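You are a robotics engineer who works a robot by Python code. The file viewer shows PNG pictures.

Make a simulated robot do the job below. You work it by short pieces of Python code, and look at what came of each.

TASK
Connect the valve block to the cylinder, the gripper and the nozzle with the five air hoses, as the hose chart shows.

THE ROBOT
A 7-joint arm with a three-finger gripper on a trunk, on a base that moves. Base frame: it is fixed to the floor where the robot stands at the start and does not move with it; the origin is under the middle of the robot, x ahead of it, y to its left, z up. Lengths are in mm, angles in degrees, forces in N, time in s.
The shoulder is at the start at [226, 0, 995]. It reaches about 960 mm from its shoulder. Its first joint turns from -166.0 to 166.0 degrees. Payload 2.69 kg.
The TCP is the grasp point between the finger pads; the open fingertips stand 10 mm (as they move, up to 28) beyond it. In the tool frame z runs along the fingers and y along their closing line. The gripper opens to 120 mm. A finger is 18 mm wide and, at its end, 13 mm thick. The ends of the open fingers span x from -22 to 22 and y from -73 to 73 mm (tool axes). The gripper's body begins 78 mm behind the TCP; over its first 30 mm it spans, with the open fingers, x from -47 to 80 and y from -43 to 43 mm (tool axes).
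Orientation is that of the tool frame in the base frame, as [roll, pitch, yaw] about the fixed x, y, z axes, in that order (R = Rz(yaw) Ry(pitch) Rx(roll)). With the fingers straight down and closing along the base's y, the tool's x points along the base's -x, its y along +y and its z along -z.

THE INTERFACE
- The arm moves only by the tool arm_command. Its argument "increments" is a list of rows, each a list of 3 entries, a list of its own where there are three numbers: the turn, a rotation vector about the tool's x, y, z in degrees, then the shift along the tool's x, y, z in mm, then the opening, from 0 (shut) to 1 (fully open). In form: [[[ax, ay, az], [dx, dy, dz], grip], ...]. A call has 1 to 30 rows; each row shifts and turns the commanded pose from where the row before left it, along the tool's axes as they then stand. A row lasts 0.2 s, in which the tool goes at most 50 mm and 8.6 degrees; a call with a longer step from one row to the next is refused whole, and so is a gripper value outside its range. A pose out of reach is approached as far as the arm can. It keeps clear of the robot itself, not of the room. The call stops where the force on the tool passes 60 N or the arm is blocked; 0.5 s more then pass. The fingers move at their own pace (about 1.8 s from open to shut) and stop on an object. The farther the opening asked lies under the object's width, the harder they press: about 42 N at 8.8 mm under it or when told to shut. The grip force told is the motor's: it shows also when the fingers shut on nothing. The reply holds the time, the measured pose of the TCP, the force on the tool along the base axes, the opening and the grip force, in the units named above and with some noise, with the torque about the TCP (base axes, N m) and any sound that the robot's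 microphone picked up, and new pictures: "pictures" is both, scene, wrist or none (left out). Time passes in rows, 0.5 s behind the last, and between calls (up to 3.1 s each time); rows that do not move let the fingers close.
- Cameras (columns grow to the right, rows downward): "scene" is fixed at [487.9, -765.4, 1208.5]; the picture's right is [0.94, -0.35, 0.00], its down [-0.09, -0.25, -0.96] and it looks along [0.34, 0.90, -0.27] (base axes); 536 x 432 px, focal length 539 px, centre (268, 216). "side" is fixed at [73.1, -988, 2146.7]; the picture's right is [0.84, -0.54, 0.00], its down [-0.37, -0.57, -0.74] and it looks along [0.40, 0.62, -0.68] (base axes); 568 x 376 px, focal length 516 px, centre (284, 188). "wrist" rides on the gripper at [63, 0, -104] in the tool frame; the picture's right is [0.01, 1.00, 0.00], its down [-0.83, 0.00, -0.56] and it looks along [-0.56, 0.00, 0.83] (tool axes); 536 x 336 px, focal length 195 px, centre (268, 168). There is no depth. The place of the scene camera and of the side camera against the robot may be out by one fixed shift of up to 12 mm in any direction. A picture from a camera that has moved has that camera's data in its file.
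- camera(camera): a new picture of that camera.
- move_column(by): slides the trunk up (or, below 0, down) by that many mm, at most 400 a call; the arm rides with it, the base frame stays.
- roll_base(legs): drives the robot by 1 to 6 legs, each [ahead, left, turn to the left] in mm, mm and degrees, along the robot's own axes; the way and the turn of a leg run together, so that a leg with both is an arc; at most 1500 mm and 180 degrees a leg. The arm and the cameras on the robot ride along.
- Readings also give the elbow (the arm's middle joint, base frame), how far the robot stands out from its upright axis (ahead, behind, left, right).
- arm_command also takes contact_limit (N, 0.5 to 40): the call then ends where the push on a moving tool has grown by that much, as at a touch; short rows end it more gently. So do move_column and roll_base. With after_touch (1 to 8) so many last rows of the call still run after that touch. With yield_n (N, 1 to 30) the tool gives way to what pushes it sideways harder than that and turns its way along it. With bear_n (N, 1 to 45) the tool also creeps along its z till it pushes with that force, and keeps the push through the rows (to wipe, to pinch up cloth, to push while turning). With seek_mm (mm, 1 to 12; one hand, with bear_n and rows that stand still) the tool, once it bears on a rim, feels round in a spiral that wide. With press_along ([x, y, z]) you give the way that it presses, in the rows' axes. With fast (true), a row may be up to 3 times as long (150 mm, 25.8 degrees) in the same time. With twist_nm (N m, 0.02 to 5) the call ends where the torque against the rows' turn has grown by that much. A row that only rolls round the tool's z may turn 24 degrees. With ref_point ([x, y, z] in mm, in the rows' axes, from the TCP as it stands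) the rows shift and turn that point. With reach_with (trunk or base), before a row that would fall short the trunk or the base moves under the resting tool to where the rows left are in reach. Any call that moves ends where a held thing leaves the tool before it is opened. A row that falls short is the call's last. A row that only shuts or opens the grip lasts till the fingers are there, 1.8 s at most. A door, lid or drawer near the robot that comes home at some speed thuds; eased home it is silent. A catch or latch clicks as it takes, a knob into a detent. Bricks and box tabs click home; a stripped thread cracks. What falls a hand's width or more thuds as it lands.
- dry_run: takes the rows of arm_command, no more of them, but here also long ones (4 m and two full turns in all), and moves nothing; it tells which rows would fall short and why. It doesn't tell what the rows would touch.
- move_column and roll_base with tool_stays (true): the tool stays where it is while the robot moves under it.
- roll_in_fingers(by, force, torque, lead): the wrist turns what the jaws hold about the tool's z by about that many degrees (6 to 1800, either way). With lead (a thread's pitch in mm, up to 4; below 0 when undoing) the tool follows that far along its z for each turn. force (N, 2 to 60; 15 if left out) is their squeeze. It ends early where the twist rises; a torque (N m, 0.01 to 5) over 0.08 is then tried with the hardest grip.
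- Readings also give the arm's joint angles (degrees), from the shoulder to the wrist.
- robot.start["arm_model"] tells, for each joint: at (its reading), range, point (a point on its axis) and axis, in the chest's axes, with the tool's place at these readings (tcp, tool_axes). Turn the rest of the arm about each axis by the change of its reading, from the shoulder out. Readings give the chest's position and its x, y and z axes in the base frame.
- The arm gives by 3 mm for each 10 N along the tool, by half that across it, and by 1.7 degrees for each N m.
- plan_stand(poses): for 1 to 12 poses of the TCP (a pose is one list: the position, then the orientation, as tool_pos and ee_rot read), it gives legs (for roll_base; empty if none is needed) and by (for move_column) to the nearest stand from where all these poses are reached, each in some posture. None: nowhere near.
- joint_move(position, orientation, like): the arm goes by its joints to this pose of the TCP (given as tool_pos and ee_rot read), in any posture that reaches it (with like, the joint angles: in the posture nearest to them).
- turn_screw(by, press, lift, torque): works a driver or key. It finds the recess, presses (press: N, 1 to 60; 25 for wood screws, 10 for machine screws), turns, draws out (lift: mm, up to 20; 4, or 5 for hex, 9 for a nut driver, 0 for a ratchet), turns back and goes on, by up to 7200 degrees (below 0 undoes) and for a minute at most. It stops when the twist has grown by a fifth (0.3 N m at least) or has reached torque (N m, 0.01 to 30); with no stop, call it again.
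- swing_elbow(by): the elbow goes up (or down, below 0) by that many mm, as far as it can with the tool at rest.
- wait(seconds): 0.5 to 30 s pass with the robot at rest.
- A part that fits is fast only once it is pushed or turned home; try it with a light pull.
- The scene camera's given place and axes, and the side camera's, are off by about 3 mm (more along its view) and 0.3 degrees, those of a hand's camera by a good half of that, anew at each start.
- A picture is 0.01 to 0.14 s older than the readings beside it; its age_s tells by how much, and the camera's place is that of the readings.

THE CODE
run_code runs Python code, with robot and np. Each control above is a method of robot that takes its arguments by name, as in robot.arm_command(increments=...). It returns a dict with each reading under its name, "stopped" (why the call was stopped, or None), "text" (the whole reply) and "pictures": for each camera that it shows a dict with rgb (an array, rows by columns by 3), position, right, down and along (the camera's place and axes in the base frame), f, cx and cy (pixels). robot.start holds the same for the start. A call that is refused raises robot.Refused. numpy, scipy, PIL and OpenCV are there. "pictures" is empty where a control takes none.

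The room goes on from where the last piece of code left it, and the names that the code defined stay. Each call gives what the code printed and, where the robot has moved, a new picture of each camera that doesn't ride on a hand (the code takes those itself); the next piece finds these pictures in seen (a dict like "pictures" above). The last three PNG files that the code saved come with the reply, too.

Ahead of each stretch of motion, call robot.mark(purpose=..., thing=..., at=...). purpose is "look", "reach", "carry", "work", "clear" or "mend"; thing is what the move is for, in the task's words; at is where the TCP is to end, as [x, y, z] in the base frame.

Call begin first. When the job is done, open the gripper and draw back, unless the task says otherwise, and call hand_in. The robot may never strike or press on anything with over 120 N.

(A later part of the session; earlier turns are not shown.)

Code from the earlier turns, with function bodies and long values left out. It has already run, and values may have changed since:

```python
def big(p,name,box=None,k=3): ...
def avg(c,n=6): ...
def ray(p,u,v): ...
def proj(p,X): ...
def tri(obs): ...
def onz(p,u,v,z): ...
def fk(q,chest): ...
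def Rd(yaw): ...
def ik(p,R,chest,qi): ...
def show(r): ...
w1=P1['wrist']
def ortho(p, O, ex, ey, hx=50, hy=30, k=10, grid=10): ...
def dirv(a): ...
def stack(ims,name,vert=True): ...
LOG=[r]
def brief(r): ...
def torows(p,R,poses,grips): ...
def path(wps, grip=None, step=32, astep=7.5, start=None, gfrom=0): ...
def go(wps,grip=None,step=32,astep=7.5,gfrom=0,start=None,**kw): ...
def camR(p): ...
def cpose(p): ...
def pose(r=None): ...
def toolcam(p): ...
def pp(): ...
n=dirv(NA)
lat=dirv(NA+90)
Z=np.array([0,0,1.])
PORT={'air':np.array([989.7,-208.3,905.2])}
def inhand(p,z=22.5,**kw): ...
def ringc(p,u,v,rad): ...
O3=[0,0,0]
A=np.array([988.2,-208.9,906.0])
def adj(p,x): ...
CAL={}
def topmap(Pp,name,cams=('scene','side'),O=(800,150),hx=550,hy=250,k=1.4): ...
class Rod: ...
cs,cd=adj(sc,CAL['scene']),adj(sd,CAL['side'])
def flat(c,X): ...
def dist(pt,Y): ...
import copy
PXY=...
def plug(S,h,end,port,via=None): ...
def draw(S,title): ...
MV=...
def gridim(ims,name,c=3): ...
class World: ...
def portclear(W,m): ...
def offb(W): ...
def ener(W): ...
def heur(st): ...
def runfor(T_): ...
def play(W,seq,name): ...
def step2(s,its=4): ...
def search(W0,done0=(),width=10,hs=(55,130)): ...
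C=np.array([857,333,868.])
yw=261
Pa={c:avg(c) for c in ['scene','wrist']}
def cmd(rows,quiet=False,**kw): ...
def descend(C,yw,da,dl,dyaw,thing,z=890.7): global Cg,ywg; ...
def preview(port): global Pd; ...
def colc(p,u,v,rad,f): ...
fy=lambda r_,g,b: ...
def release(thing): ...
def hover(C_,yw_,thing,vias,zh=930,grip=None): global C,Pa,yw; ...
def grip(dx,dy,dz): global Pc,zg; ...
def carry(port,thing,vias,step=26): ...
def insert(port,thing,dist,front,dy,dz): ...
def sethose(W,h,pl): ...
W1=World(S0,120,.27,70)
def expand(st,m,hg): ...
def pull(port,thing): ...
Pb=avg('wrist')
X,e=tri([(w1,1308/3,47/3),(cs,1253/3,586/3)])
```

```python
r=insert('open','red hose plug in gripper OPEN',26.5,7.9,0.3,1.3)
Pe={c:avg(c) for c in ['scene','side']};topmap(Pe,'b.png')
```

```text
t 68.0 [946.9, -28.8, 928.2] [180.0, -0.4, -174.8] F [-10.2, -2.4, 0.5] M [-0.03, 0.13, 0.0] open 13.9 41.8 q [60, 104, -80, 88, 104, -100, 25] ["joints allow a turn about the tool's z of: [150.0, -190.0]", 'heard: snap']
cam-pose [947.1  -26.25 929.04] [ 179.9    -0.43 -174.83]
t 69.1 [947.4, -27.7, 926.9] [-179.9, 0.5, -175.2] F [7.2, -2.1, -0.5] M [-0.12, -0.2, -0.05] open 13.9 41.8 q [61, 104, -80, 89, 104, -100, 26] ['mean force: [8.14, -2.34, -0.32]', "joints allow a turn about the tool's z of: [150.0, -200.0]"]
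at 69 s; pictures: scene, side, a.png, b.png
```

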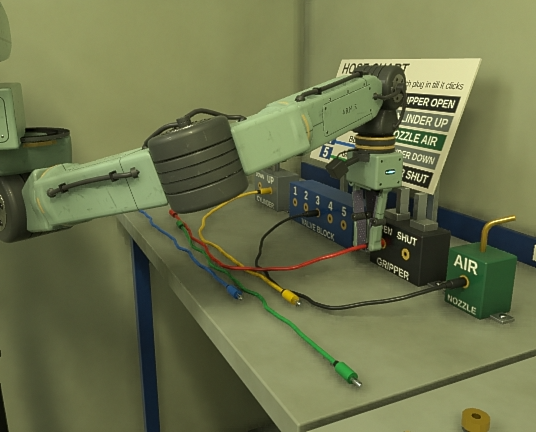

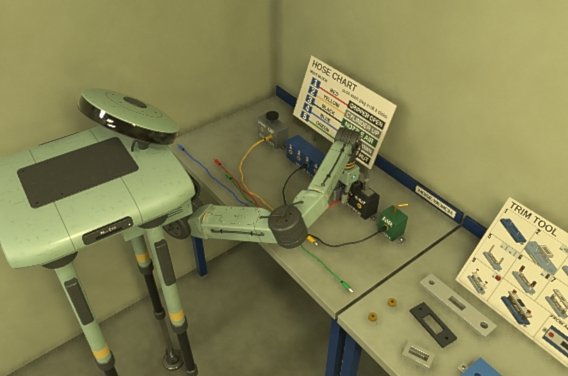

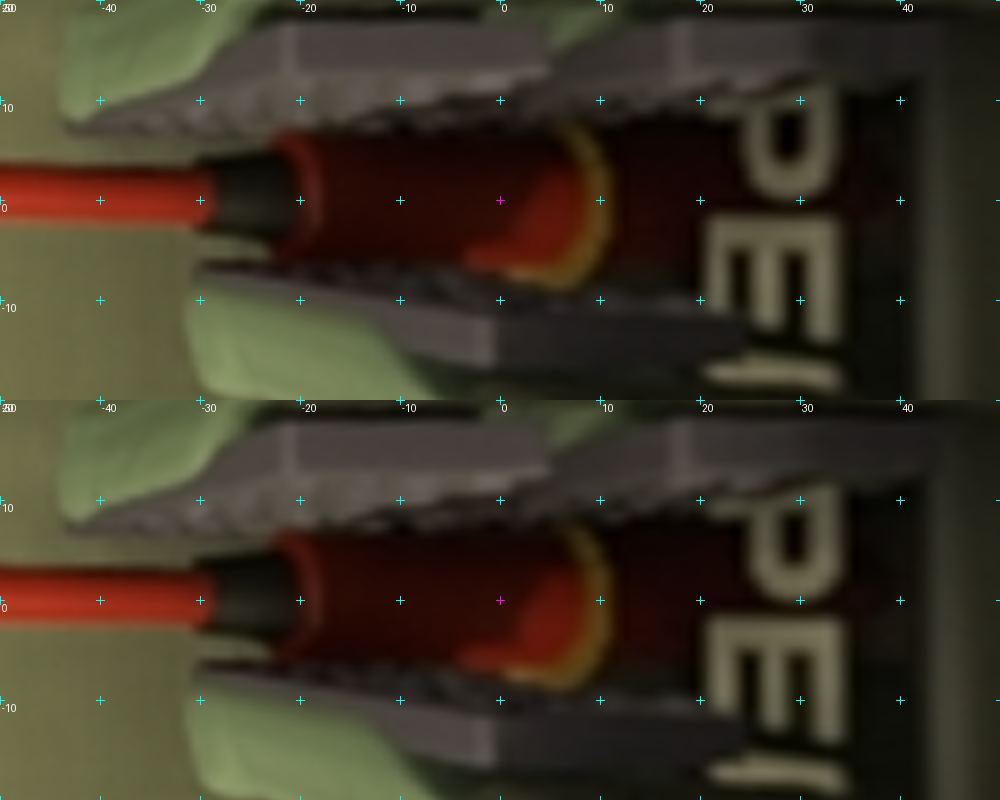

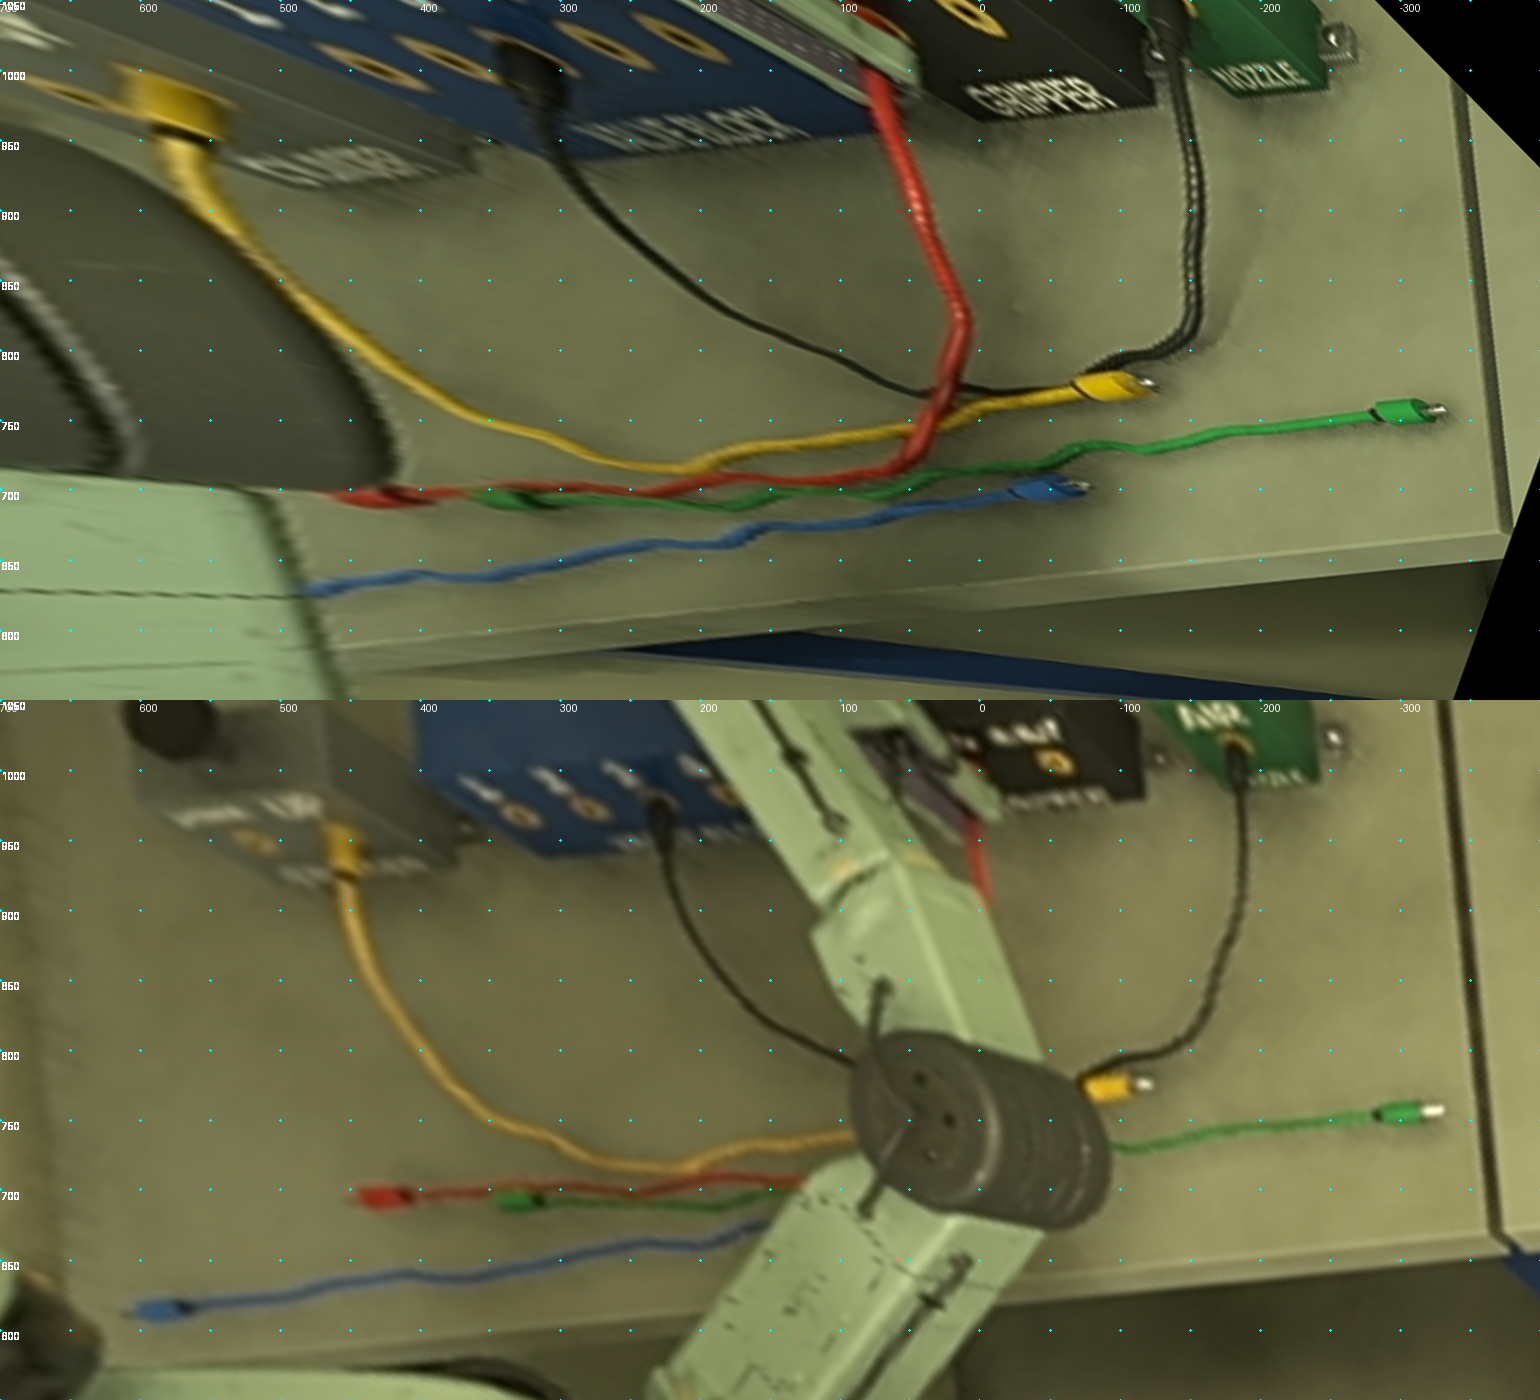

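```python
def pull(port,thing):
    F=-np.array(LOG[-1]['ft_force'])@n;b=float(np.clip(F/4.2+(4.0 if PORT[port][1]>150 else 3.5),2,9))
    robot.mark(purpose='work',thing='light pull on '+thing,at=(PORT[port]-25*n+22.5*Z).tolist())
    return cmd([[O3,[b/3,0,0],0]]*3+[[O3,O3,0]]*2)
release('red hose plug in gripper OPEN')
hover((699,423),272,'red hose, left plug',[((875,60,980),203),((715,375,965),266)],zh=932)
```

```text
t 73.8 [695.3, 411.2, 931.7] [180.0, 0.1, -87.9] F [0.0, 0.5, 0.9] M [-0.02, -0.01, 0.04] open 25.4 0.0 q [15, 110, -75, 116, 115, -94, 13] ["joints allow a turn about the tool's z of: [160.0, -190.0]"]
cam-pose [695.56 410.7  933.99] [-179.91    0.09  -87.89]
at 74 s; pictures: scene, side, a.png, b.png
```

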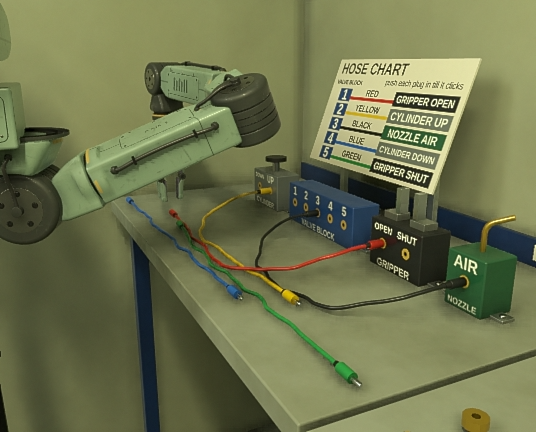

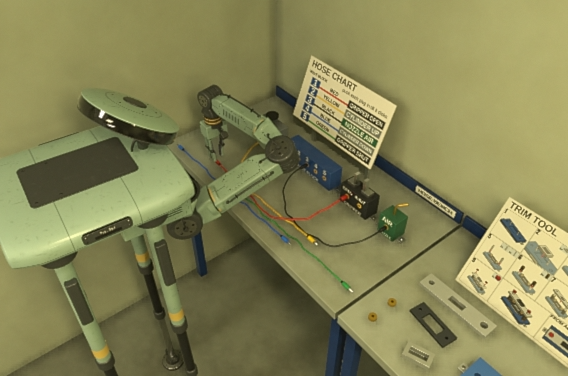

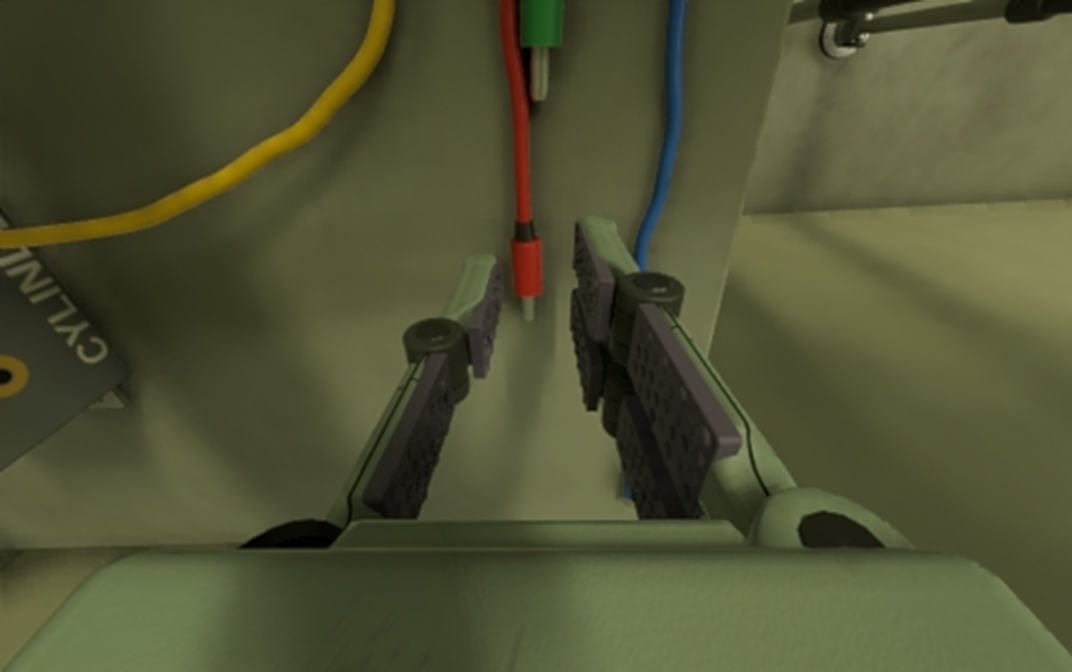

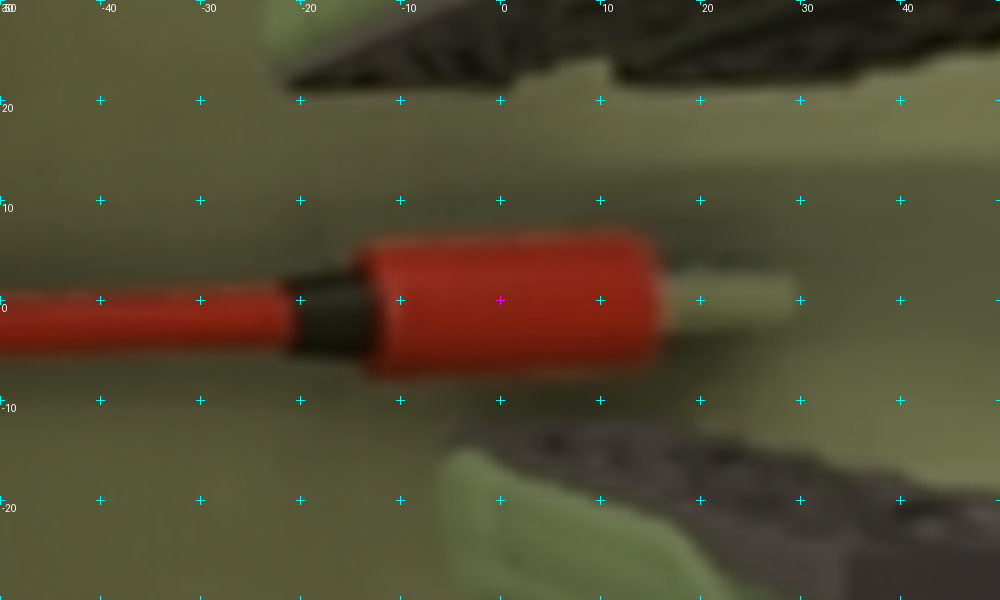

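```python
X=onz(Pa['wrist'],3/2,377/2,906.2);print('down',X,(X-A)@n,(X-PORT['up'])@lat)
r=descend(C,yw,0.2,-0.7,2.0,'red hose, left plug',z=891)
Pb=avg('wrist');stack([inhand(Pb)],'a.png')
```

```text
down [927.86 468.06 906.2 ] -1.1079138805406914 59.95513154071312
target [700.46 412.25 891.  ] 274.0
t 75.8 [699.8, 412.6, 890.7] [-180.0, 0.0, -85.8] F [-0.4, 0.6, 0.4] M [0.0, -0.01, 0.03] open 25.4 0.1 q [14, 107, -79, 118, 110, -91, 12] ["joints allow a turn about the tool's z of: [160.0, -180.0]"]
cam-pose [699.91 413.26 891.88] [-179.99    0.25  -85.89]
at 76 s; pictures: scene, side, a.png
```

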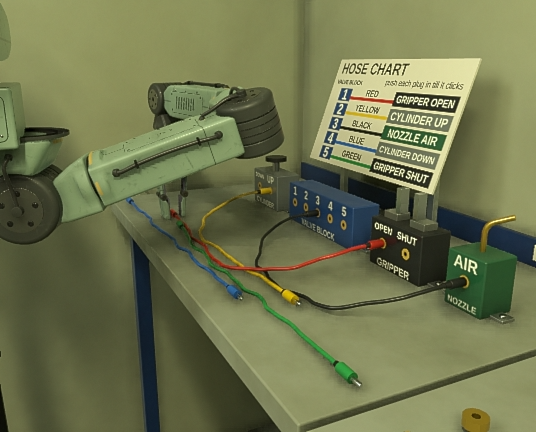

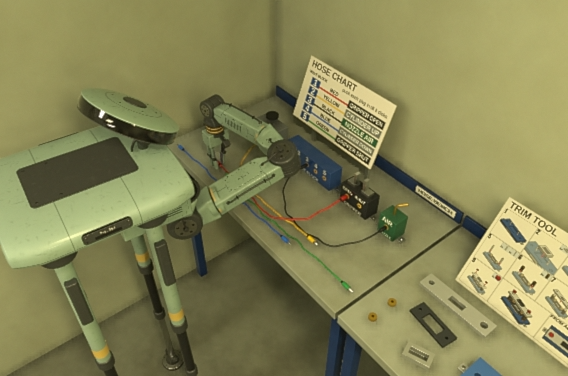

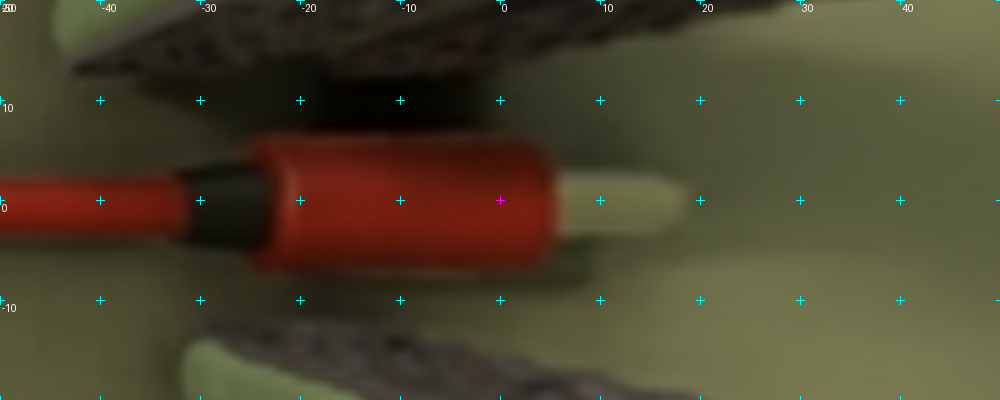

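```python
PORT['down']=np.array([927.6,468.1,906.2])
grip(1.0,-0.5,0.9)
carry('v1','red hose plug to valve block port 1',[((728,405,948),262),((862,315,958),207)],step=28)
```

```text
t 76.9 [700.7, 411.3, 889.7] [-180.0, 0.1, -85.8] F [0.8, -0.3, -0.1] M [0.0, -0.01, 0.02] open 14.3 39.1 q [15, 107, -79, 119, 110, -91, 12] ["joints allow a turn about the tool's z of: [160.0, -190.0]"]
cam-pose [700.67 412.   890.53] [179.93   0.12 -85.89]
t 80.5 [895.9, 279.7, 927.2] [179.9, -0.1, -175.0] F [0.7, 0.3, -0.5] M [0.0, 0.02, 0.0] open 14.3 41.5 q [32, 111, -84, 97, 112, -93, 62] ["joints allow a turn about the tool's z of: [110.0, -230.0]"]
cam-pose [897.46 280.05 927.63] [ 179.84   -0.07 -174.98]
at 81 s; pictures: scene, side, a.png, b.png
```

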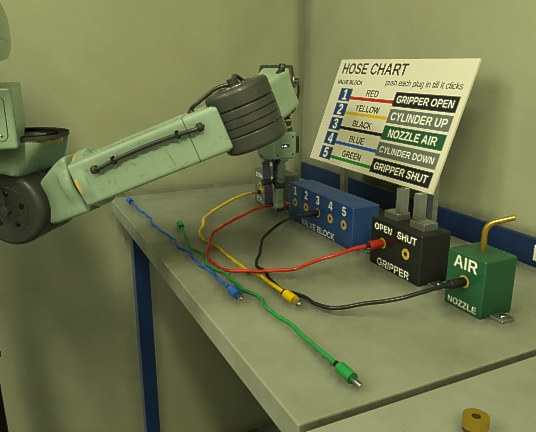

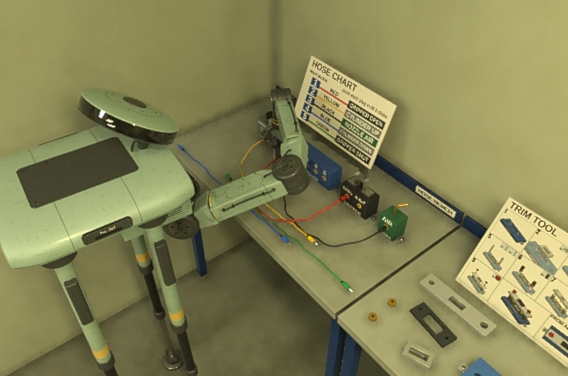

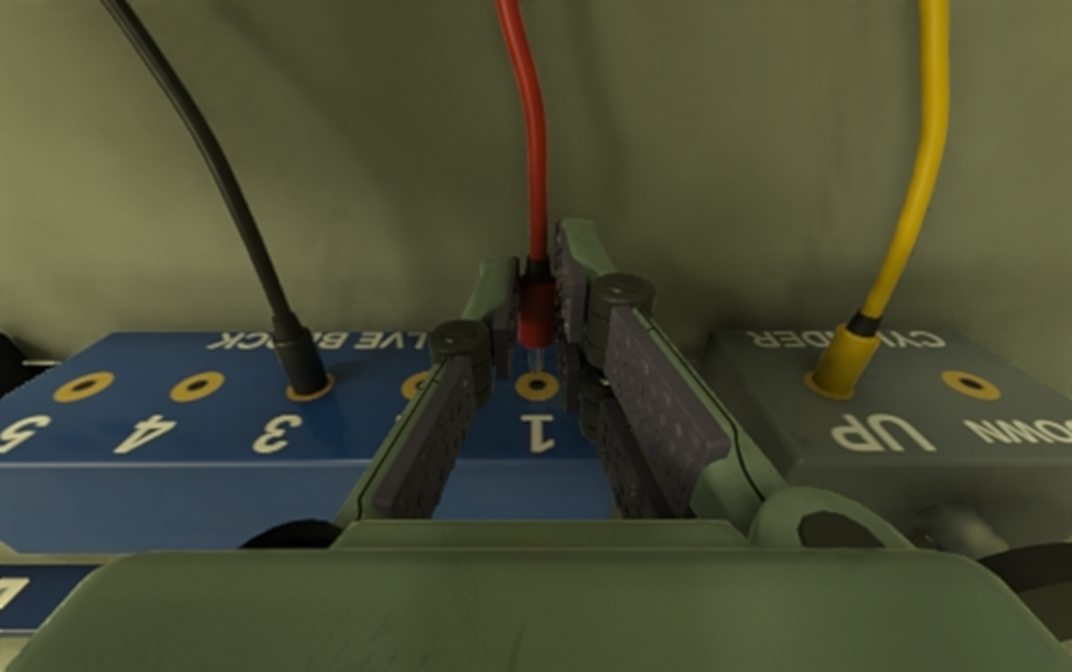

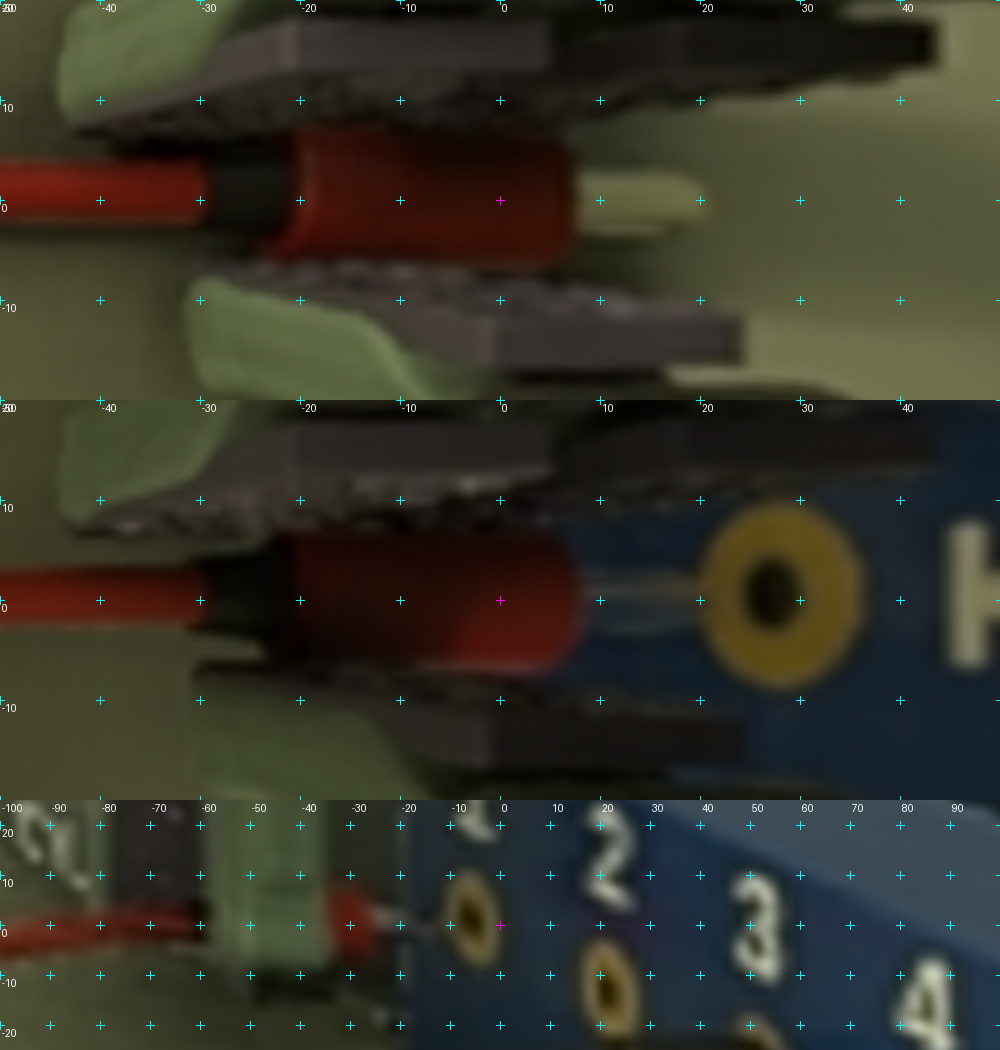

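```python
r=insert('v1','red hose plug in valve block port 1',27.0,7.8,0.8,-0.5)
Pe={c:avg(c) for c in ['scene','side']};topmap(Pe,'b.png')
```

```text
t 82.8 [919.1, 282.1, 928.3] [-179.7, -0.7, -175.1] F [-11.6, -6.5, 2.0] M [-0.14, 0.17, -0.14] open 14.3 41.3 q [29, 110, -85, 91, 111, -95, 59] ["joints allow a turn about the tool's z of: [120.0, -230.0]", 'heard: snap']
cam-pose [921.48 282.23 928.8 ] [-179.73   -0.65 -175.02]
t 83.9 [919.3, 281.6, 926.9] [-179.8, 0.3, -175.1] F [6.7, -1.5, -0.5] M [-0.04, -0.15, -0.05] open 14.3 41.4 q [30, 110, -84, 93, 110, -94, 60] ['mean force: [6.87, -2.12, 0.0]', "joints allow a turn about the tool's z of: [110.0, -230.0]"]
at 84 s; pictures: scene, side, a.png, b.png
```

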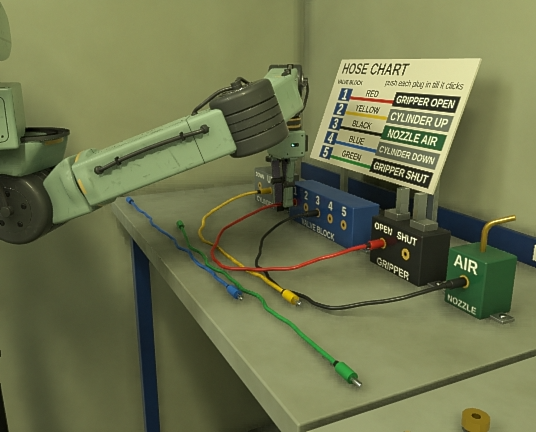

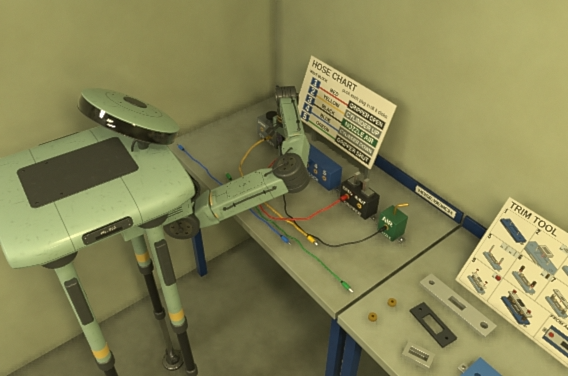

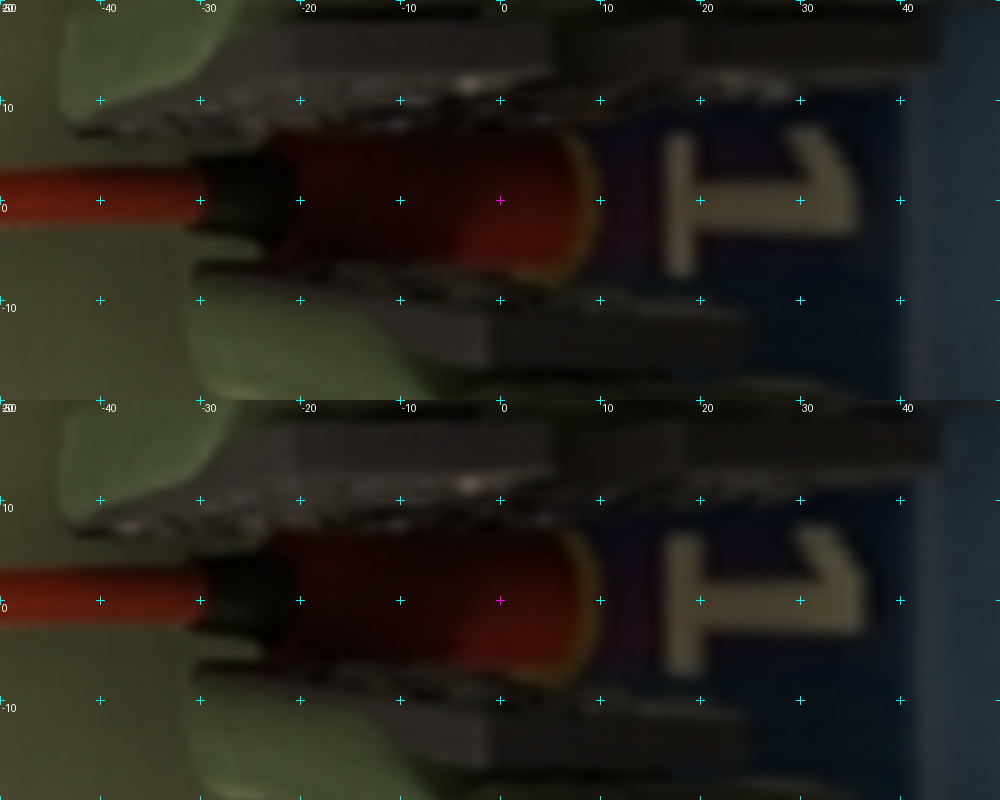

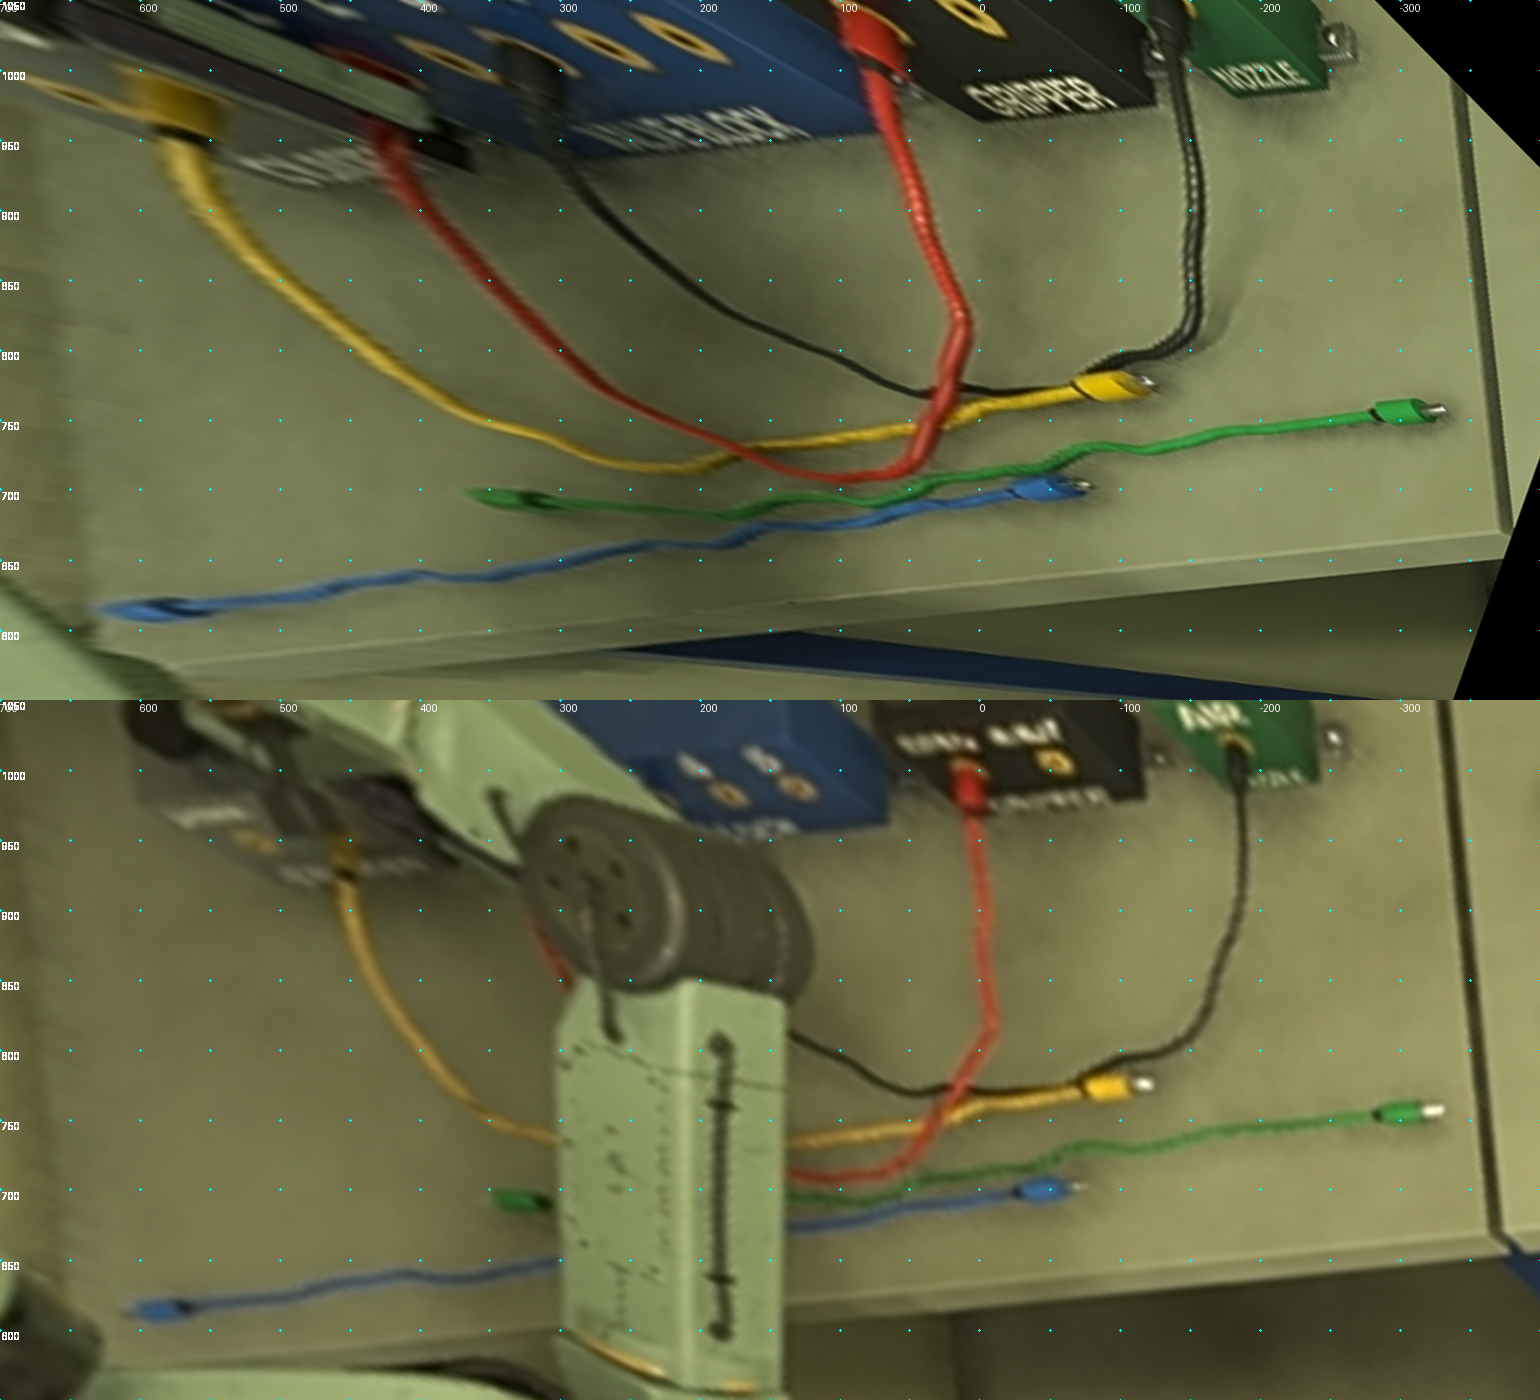

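```python
W2=copy.deepcopy(W1);W2.mu=.33;W2.plug('redR',3,70);W2.plug('redL',3,70)
sethose(W2,'grn',[(755,-305),(745,-200),(728,-100),(712,0),(695,90),(684,180),(689,260),(694,332)]);sethose(W2,'blu',[(703,-48),(620,582)])
sethose(W2,'yel',[(772,-92),(755,0),(744,60),(731,160),(720,225),(731,290),(758,347),(798,387),(858,404),(919,409)])
for i in range(10):W2.step()
def offb(W):
    c=0
    for m in MV:
        i,_=W.ends(m)
        if i in W.fix: continue
        d=W.X[i]-A;c+=max(0,-305-d@n)+max(0,d@lat-840)+max(0,-150-d@lat)*.3
    return c
_clear=World.clear
World.clear=lambda s,m:[max(x,8) if m=='yelR' and x>4 else x for x in _clear(s,m)]
gen=search(W2,done0=('blkL','yelL','redR','redL'),width=10,hs=(70,150));BE=[]
runfor(280)
```

```text
grn length 643.0
blu length 635.0
yel length 629.0
1 9 [('blkL', 0, 0, 0), ('yelL', 0, 0, 0), ('redR', 0, 0, 0), ('redL', 0, 0, 0), ('grnR', 70, [99, 99], 4.4)]
2 10 [('blkL', 0, 0, 0), ('yelL', 0, 0, 0), ('redR', 0, 0, 0), ('redL', 0, 0, 0), ('grnR', 70, [99, 99], 4.4), ('bluR', 150, [60, 99], 3.8)]
3 13 [('blkL', 0, 0, 0), ('yelL', 0, 0, 0), ('redR', 0, 0, 0), ('redL', 0, 0, 0), ('grnR', 70, [99, 99], 4.4), ('bluR', 150, [60, 99], 3.8), ('bluL', 70, [99, 99], 2.9)]
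at 84 s; pictures: none, as the robot has not moved
```

```python
runfor(250)
for st in BE[-1]: print(round(heur(st)),ener(st[2]).round(),[(x[0],x[1],min(x[2]),x[3]) for x in st[1][4:]])
play(W2,BE[-1][0][1][4:],'a.png');play(W2,[('bluL',70),('yelR',110),('grnR',70),('bluR',70),('grnL',70)],'b.png')
```

```text
4 19 [('blkL', 0, 0, 0), ('yelL', 0, 0, 0), ('redR', 0, 0, 0), ('redL', 0, 0, 0), ('grnR', 70, [99, 99], 4.4), ('bluR', 150, [60, 99], 3.8), ('grnL', 150, [34, 96], 2.3), ('bluL', 70, [99, 99], 3.5)]
5 32 [('blkL', 0, 0, 0), ('yelL', 0, 0, 0), ('redR', 0, 0, 0), ('redL', 0, 0, 0), ('grnR', 70, [99, 99], 4.4), ('bluR', 150, [60, 99], 3.8), ('bluL', 70, [99, 99], 2.9), ('yelR', 150, [8, 99], 2.9), ('grnL', 70, [99, 47], 1.9)]
32 [153. 272. 171. 261. 155.] [('grnR', 70, 99, 4.4), ('bluR', 150, 60, 3.8), ('bluL', 70, 99, 2.9), ('yelR', 150, 8, 2.9), ('grnL', 70, 47, 1.9)]
34 [153. 273. 171. 261. 155.] [('grnR', 70, 99, 4.4), ('bluR', 150, 60, 3.8), ('yelR', 150, 8, 3.1), ('bluL', 70, 99, 3.2), ('grnL', 70, 40, 1.9)]
37 [153. 270. 168. 306. 189.] [('grnR', 70, 99, 4.4), ('bluR', 150, 60, 3.8), ('grnL', 150, 34, 2.3), ('bluL', 150, 99, 3.0), ('yelR', 70, 8, 2.9)]
37 [153. 276. 169. 306. 189.] [('grnR', 70, 99, 4.4), ('bluR', 150, 60, 3.8), ('grnL', 150, 34, 2.3), ('bluL', 150, 99, 3.0), ('yelR', 150, 8, 2.5)]
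37 [153. 269. 169. 311. 185.] [('grnR', 70, 99, 4.4), ('bluR', 150, 60, 3.8), ('grnL', 150, 34, 2.3), ('bluL', 70, 99, 3.5), ('yelR', 70, 8, 2.9)]
37 [153. 276. 169. 306. 189.] [('grnR', 70, 99, 4.4), ('bluR', 150, 60, 3.8), ('grnL', 150, 34, 2.3), ('bluL', 70, 99, 3.5), ('yelR', 150, 8, 2.5)]
at 84 s; pictures: a.png, b.png
```

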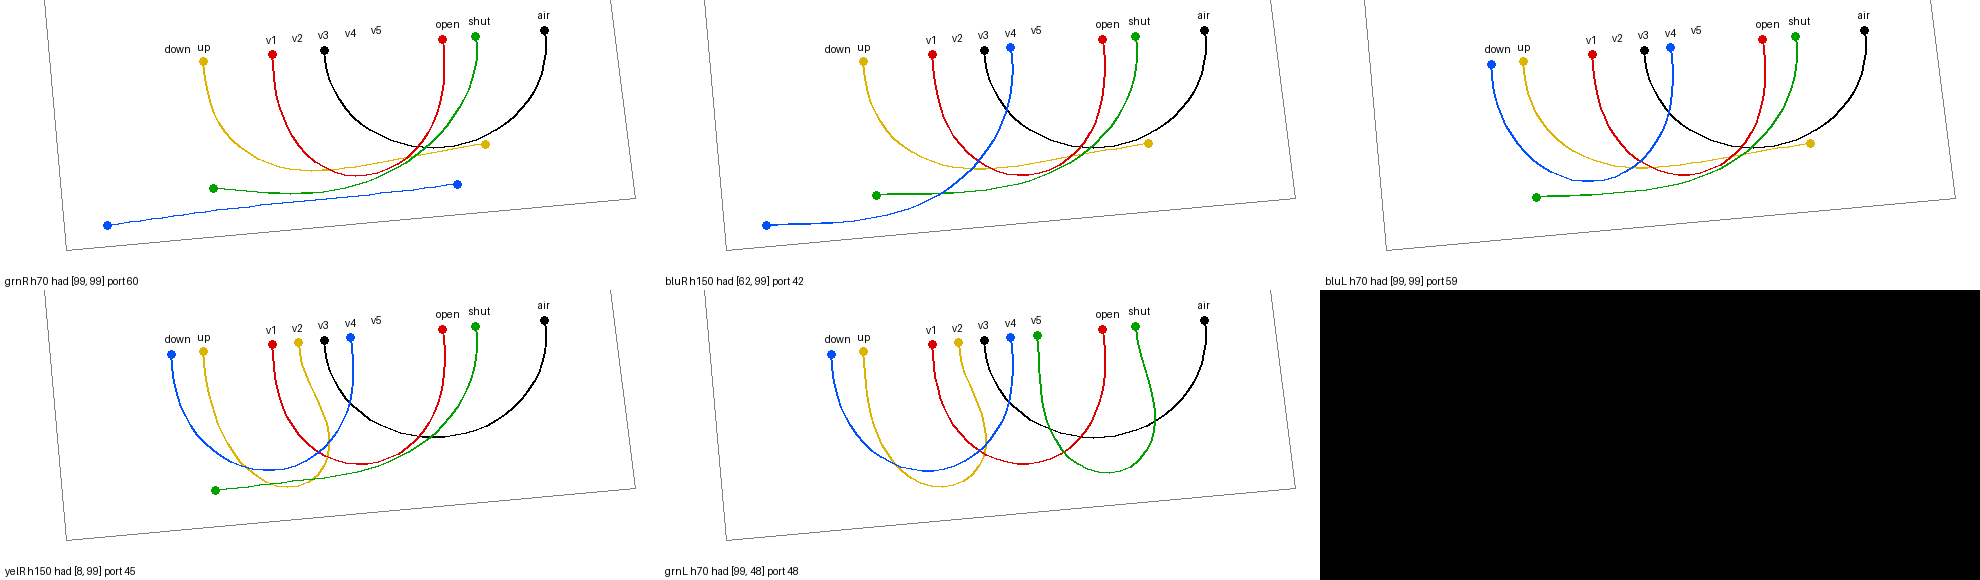

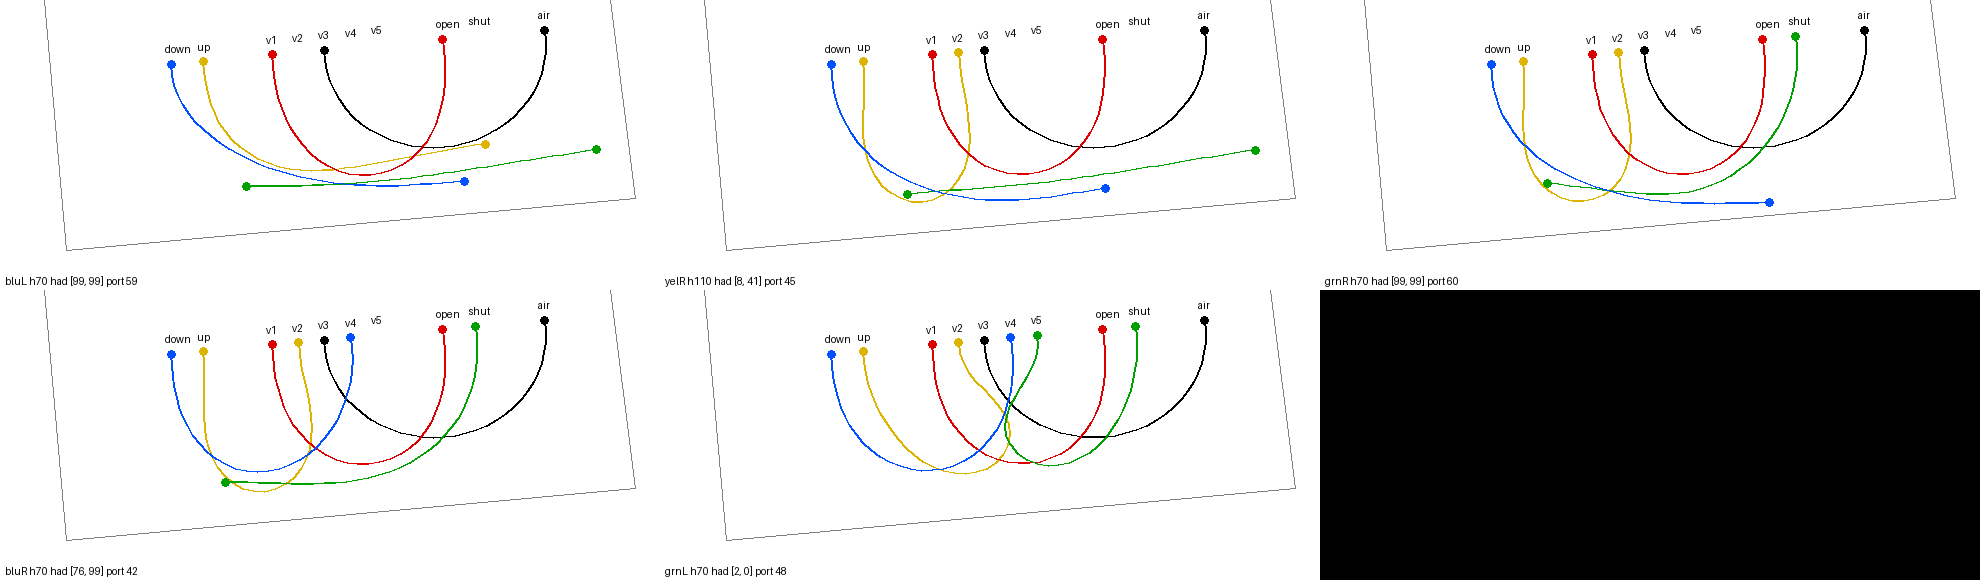

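```python
ims=[]
def yel_carry(W,v):
    P_=np.array([*PXY['v2'],45.]);pre=P_-37*n
    W.carry('yelR',v+[(*pre,5),(*(P_-13*n),5)])
VV={'A':[(757,-92,7,-80),(785,-60,55,-70),(890,170,66,-12),(902,222,62,2)],
    'B':[(757,-92,7,-80),(765,-60,42,-78),(815,110,52,-55),(885,200,64,-15),(902,228,58,2)]}
for pre_,vn in(([], 'A'),([], 'B'),(['bluL'],'A'),(['bluL'],'B')):
    for L_,mu_ in((100,.2),(120,.33),(150,.45)):
        W=copy.deepcopy(W2);W.K=W.K*(L_/120)**3;W.mu=mu_
        for m in pre_: W.plug(m,3,60)
        yel_carry(W,VV[vn]);ims.append(W.img(f'{pre_} {vn} L{L_} mu{mu_} grnL {W.clear("grnL")}'))
gridim(ims,'a.png')
```

```text
at 84 s; pictures: a.png
```

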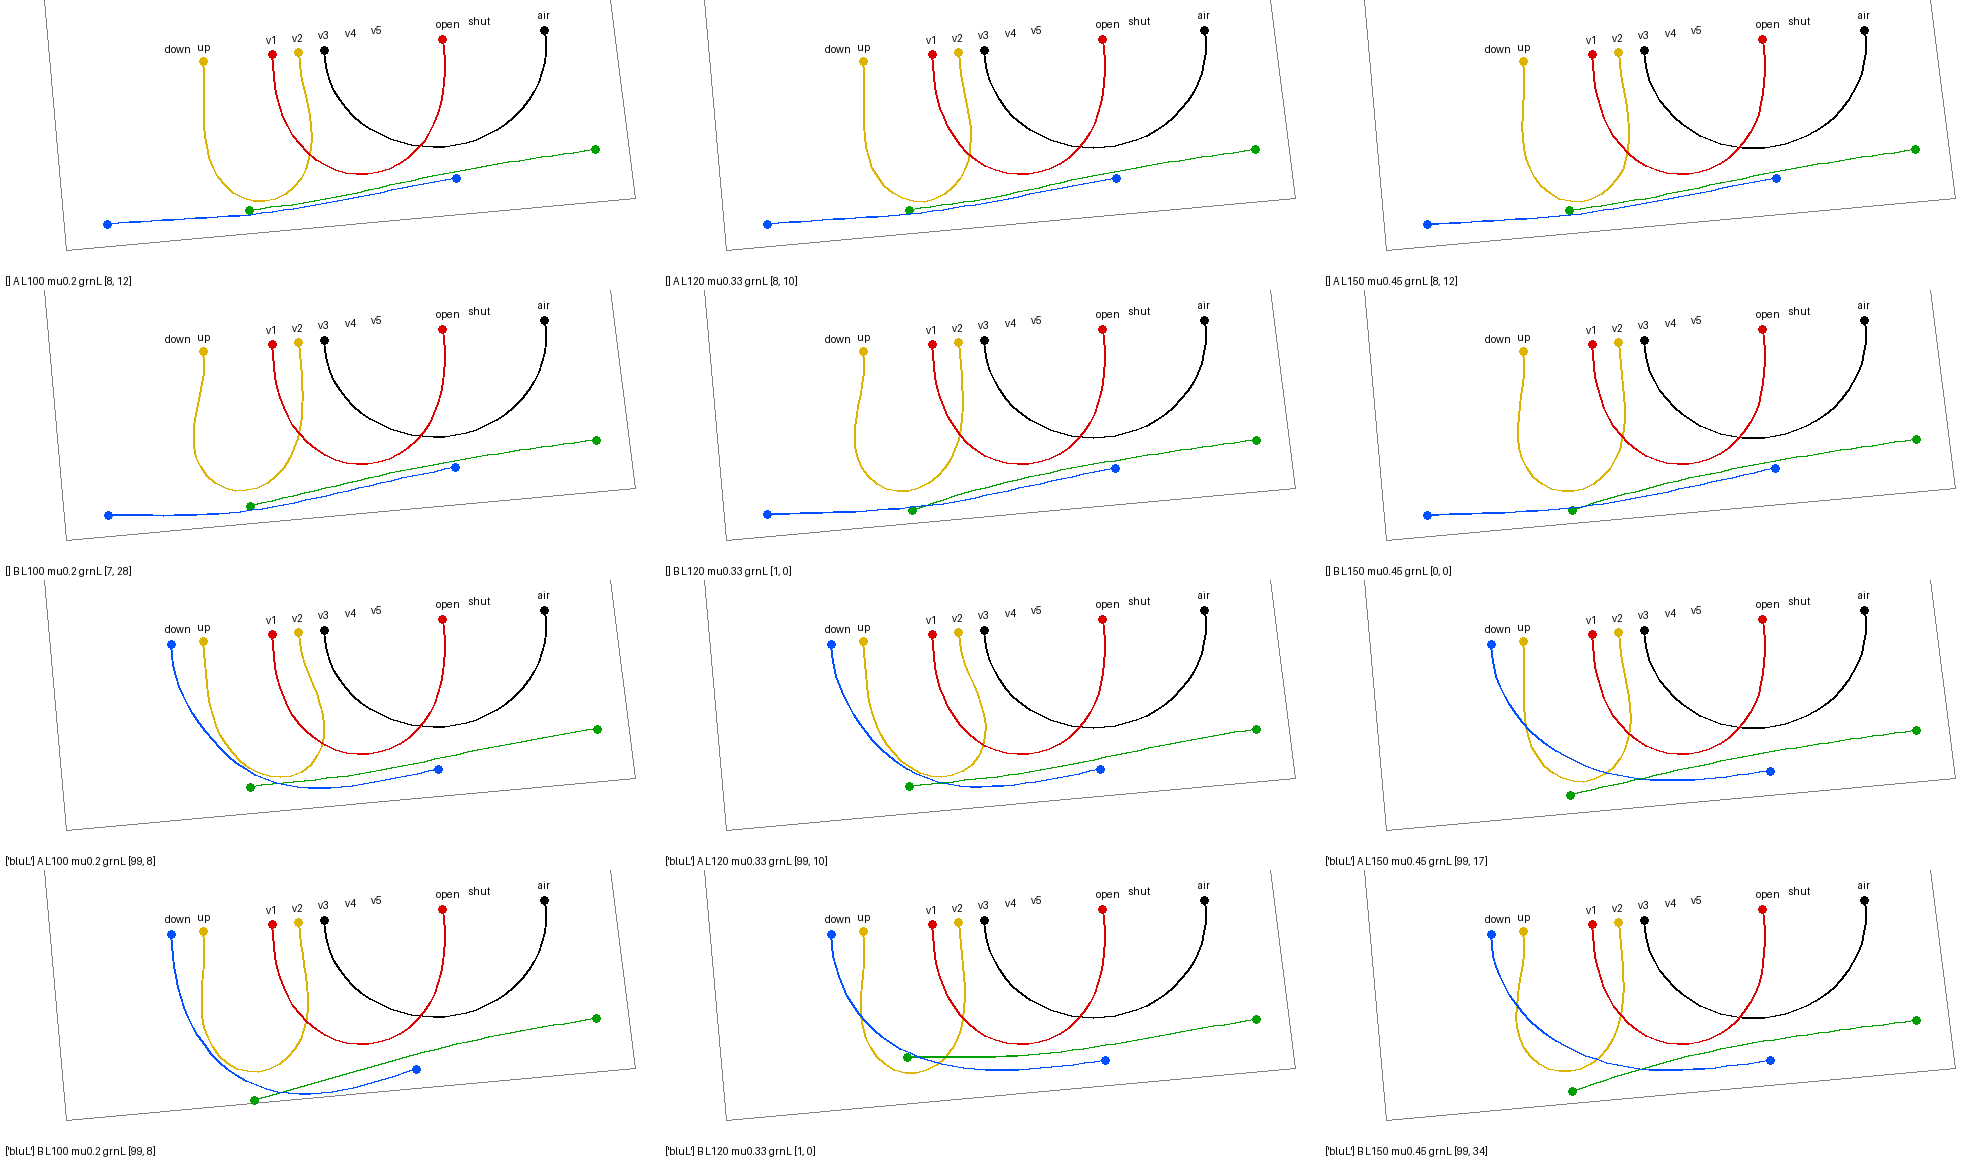

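```python
release('red hose plug in valve block port 1')
hover((773,-91),96,'yellow hose, right plug',[((865,215,980),175),((780,-45,965),102)],zh=930,grip=20/120)
big(Pa['scene'],'c.png',(250,240,350,330),9)
```

```text
t 88.5 [770.1, -79.1, 932.4] [180.0, 0.1, 96.2] F [0.2, 0.2, 0.4] M [-0.01, 0.0, 0.03] open 20.3 0.0 q [93, 109, -73, 118, 115, -95, 113] ["joints allow a turn about the tool's z of: [20.0, -290.0]"]
cam-pose [769.39 -77.5  934.27] [-179.88    0.06   96.25]
at 89 s; pictures: scene, side, a.png, b.png, c.png
```

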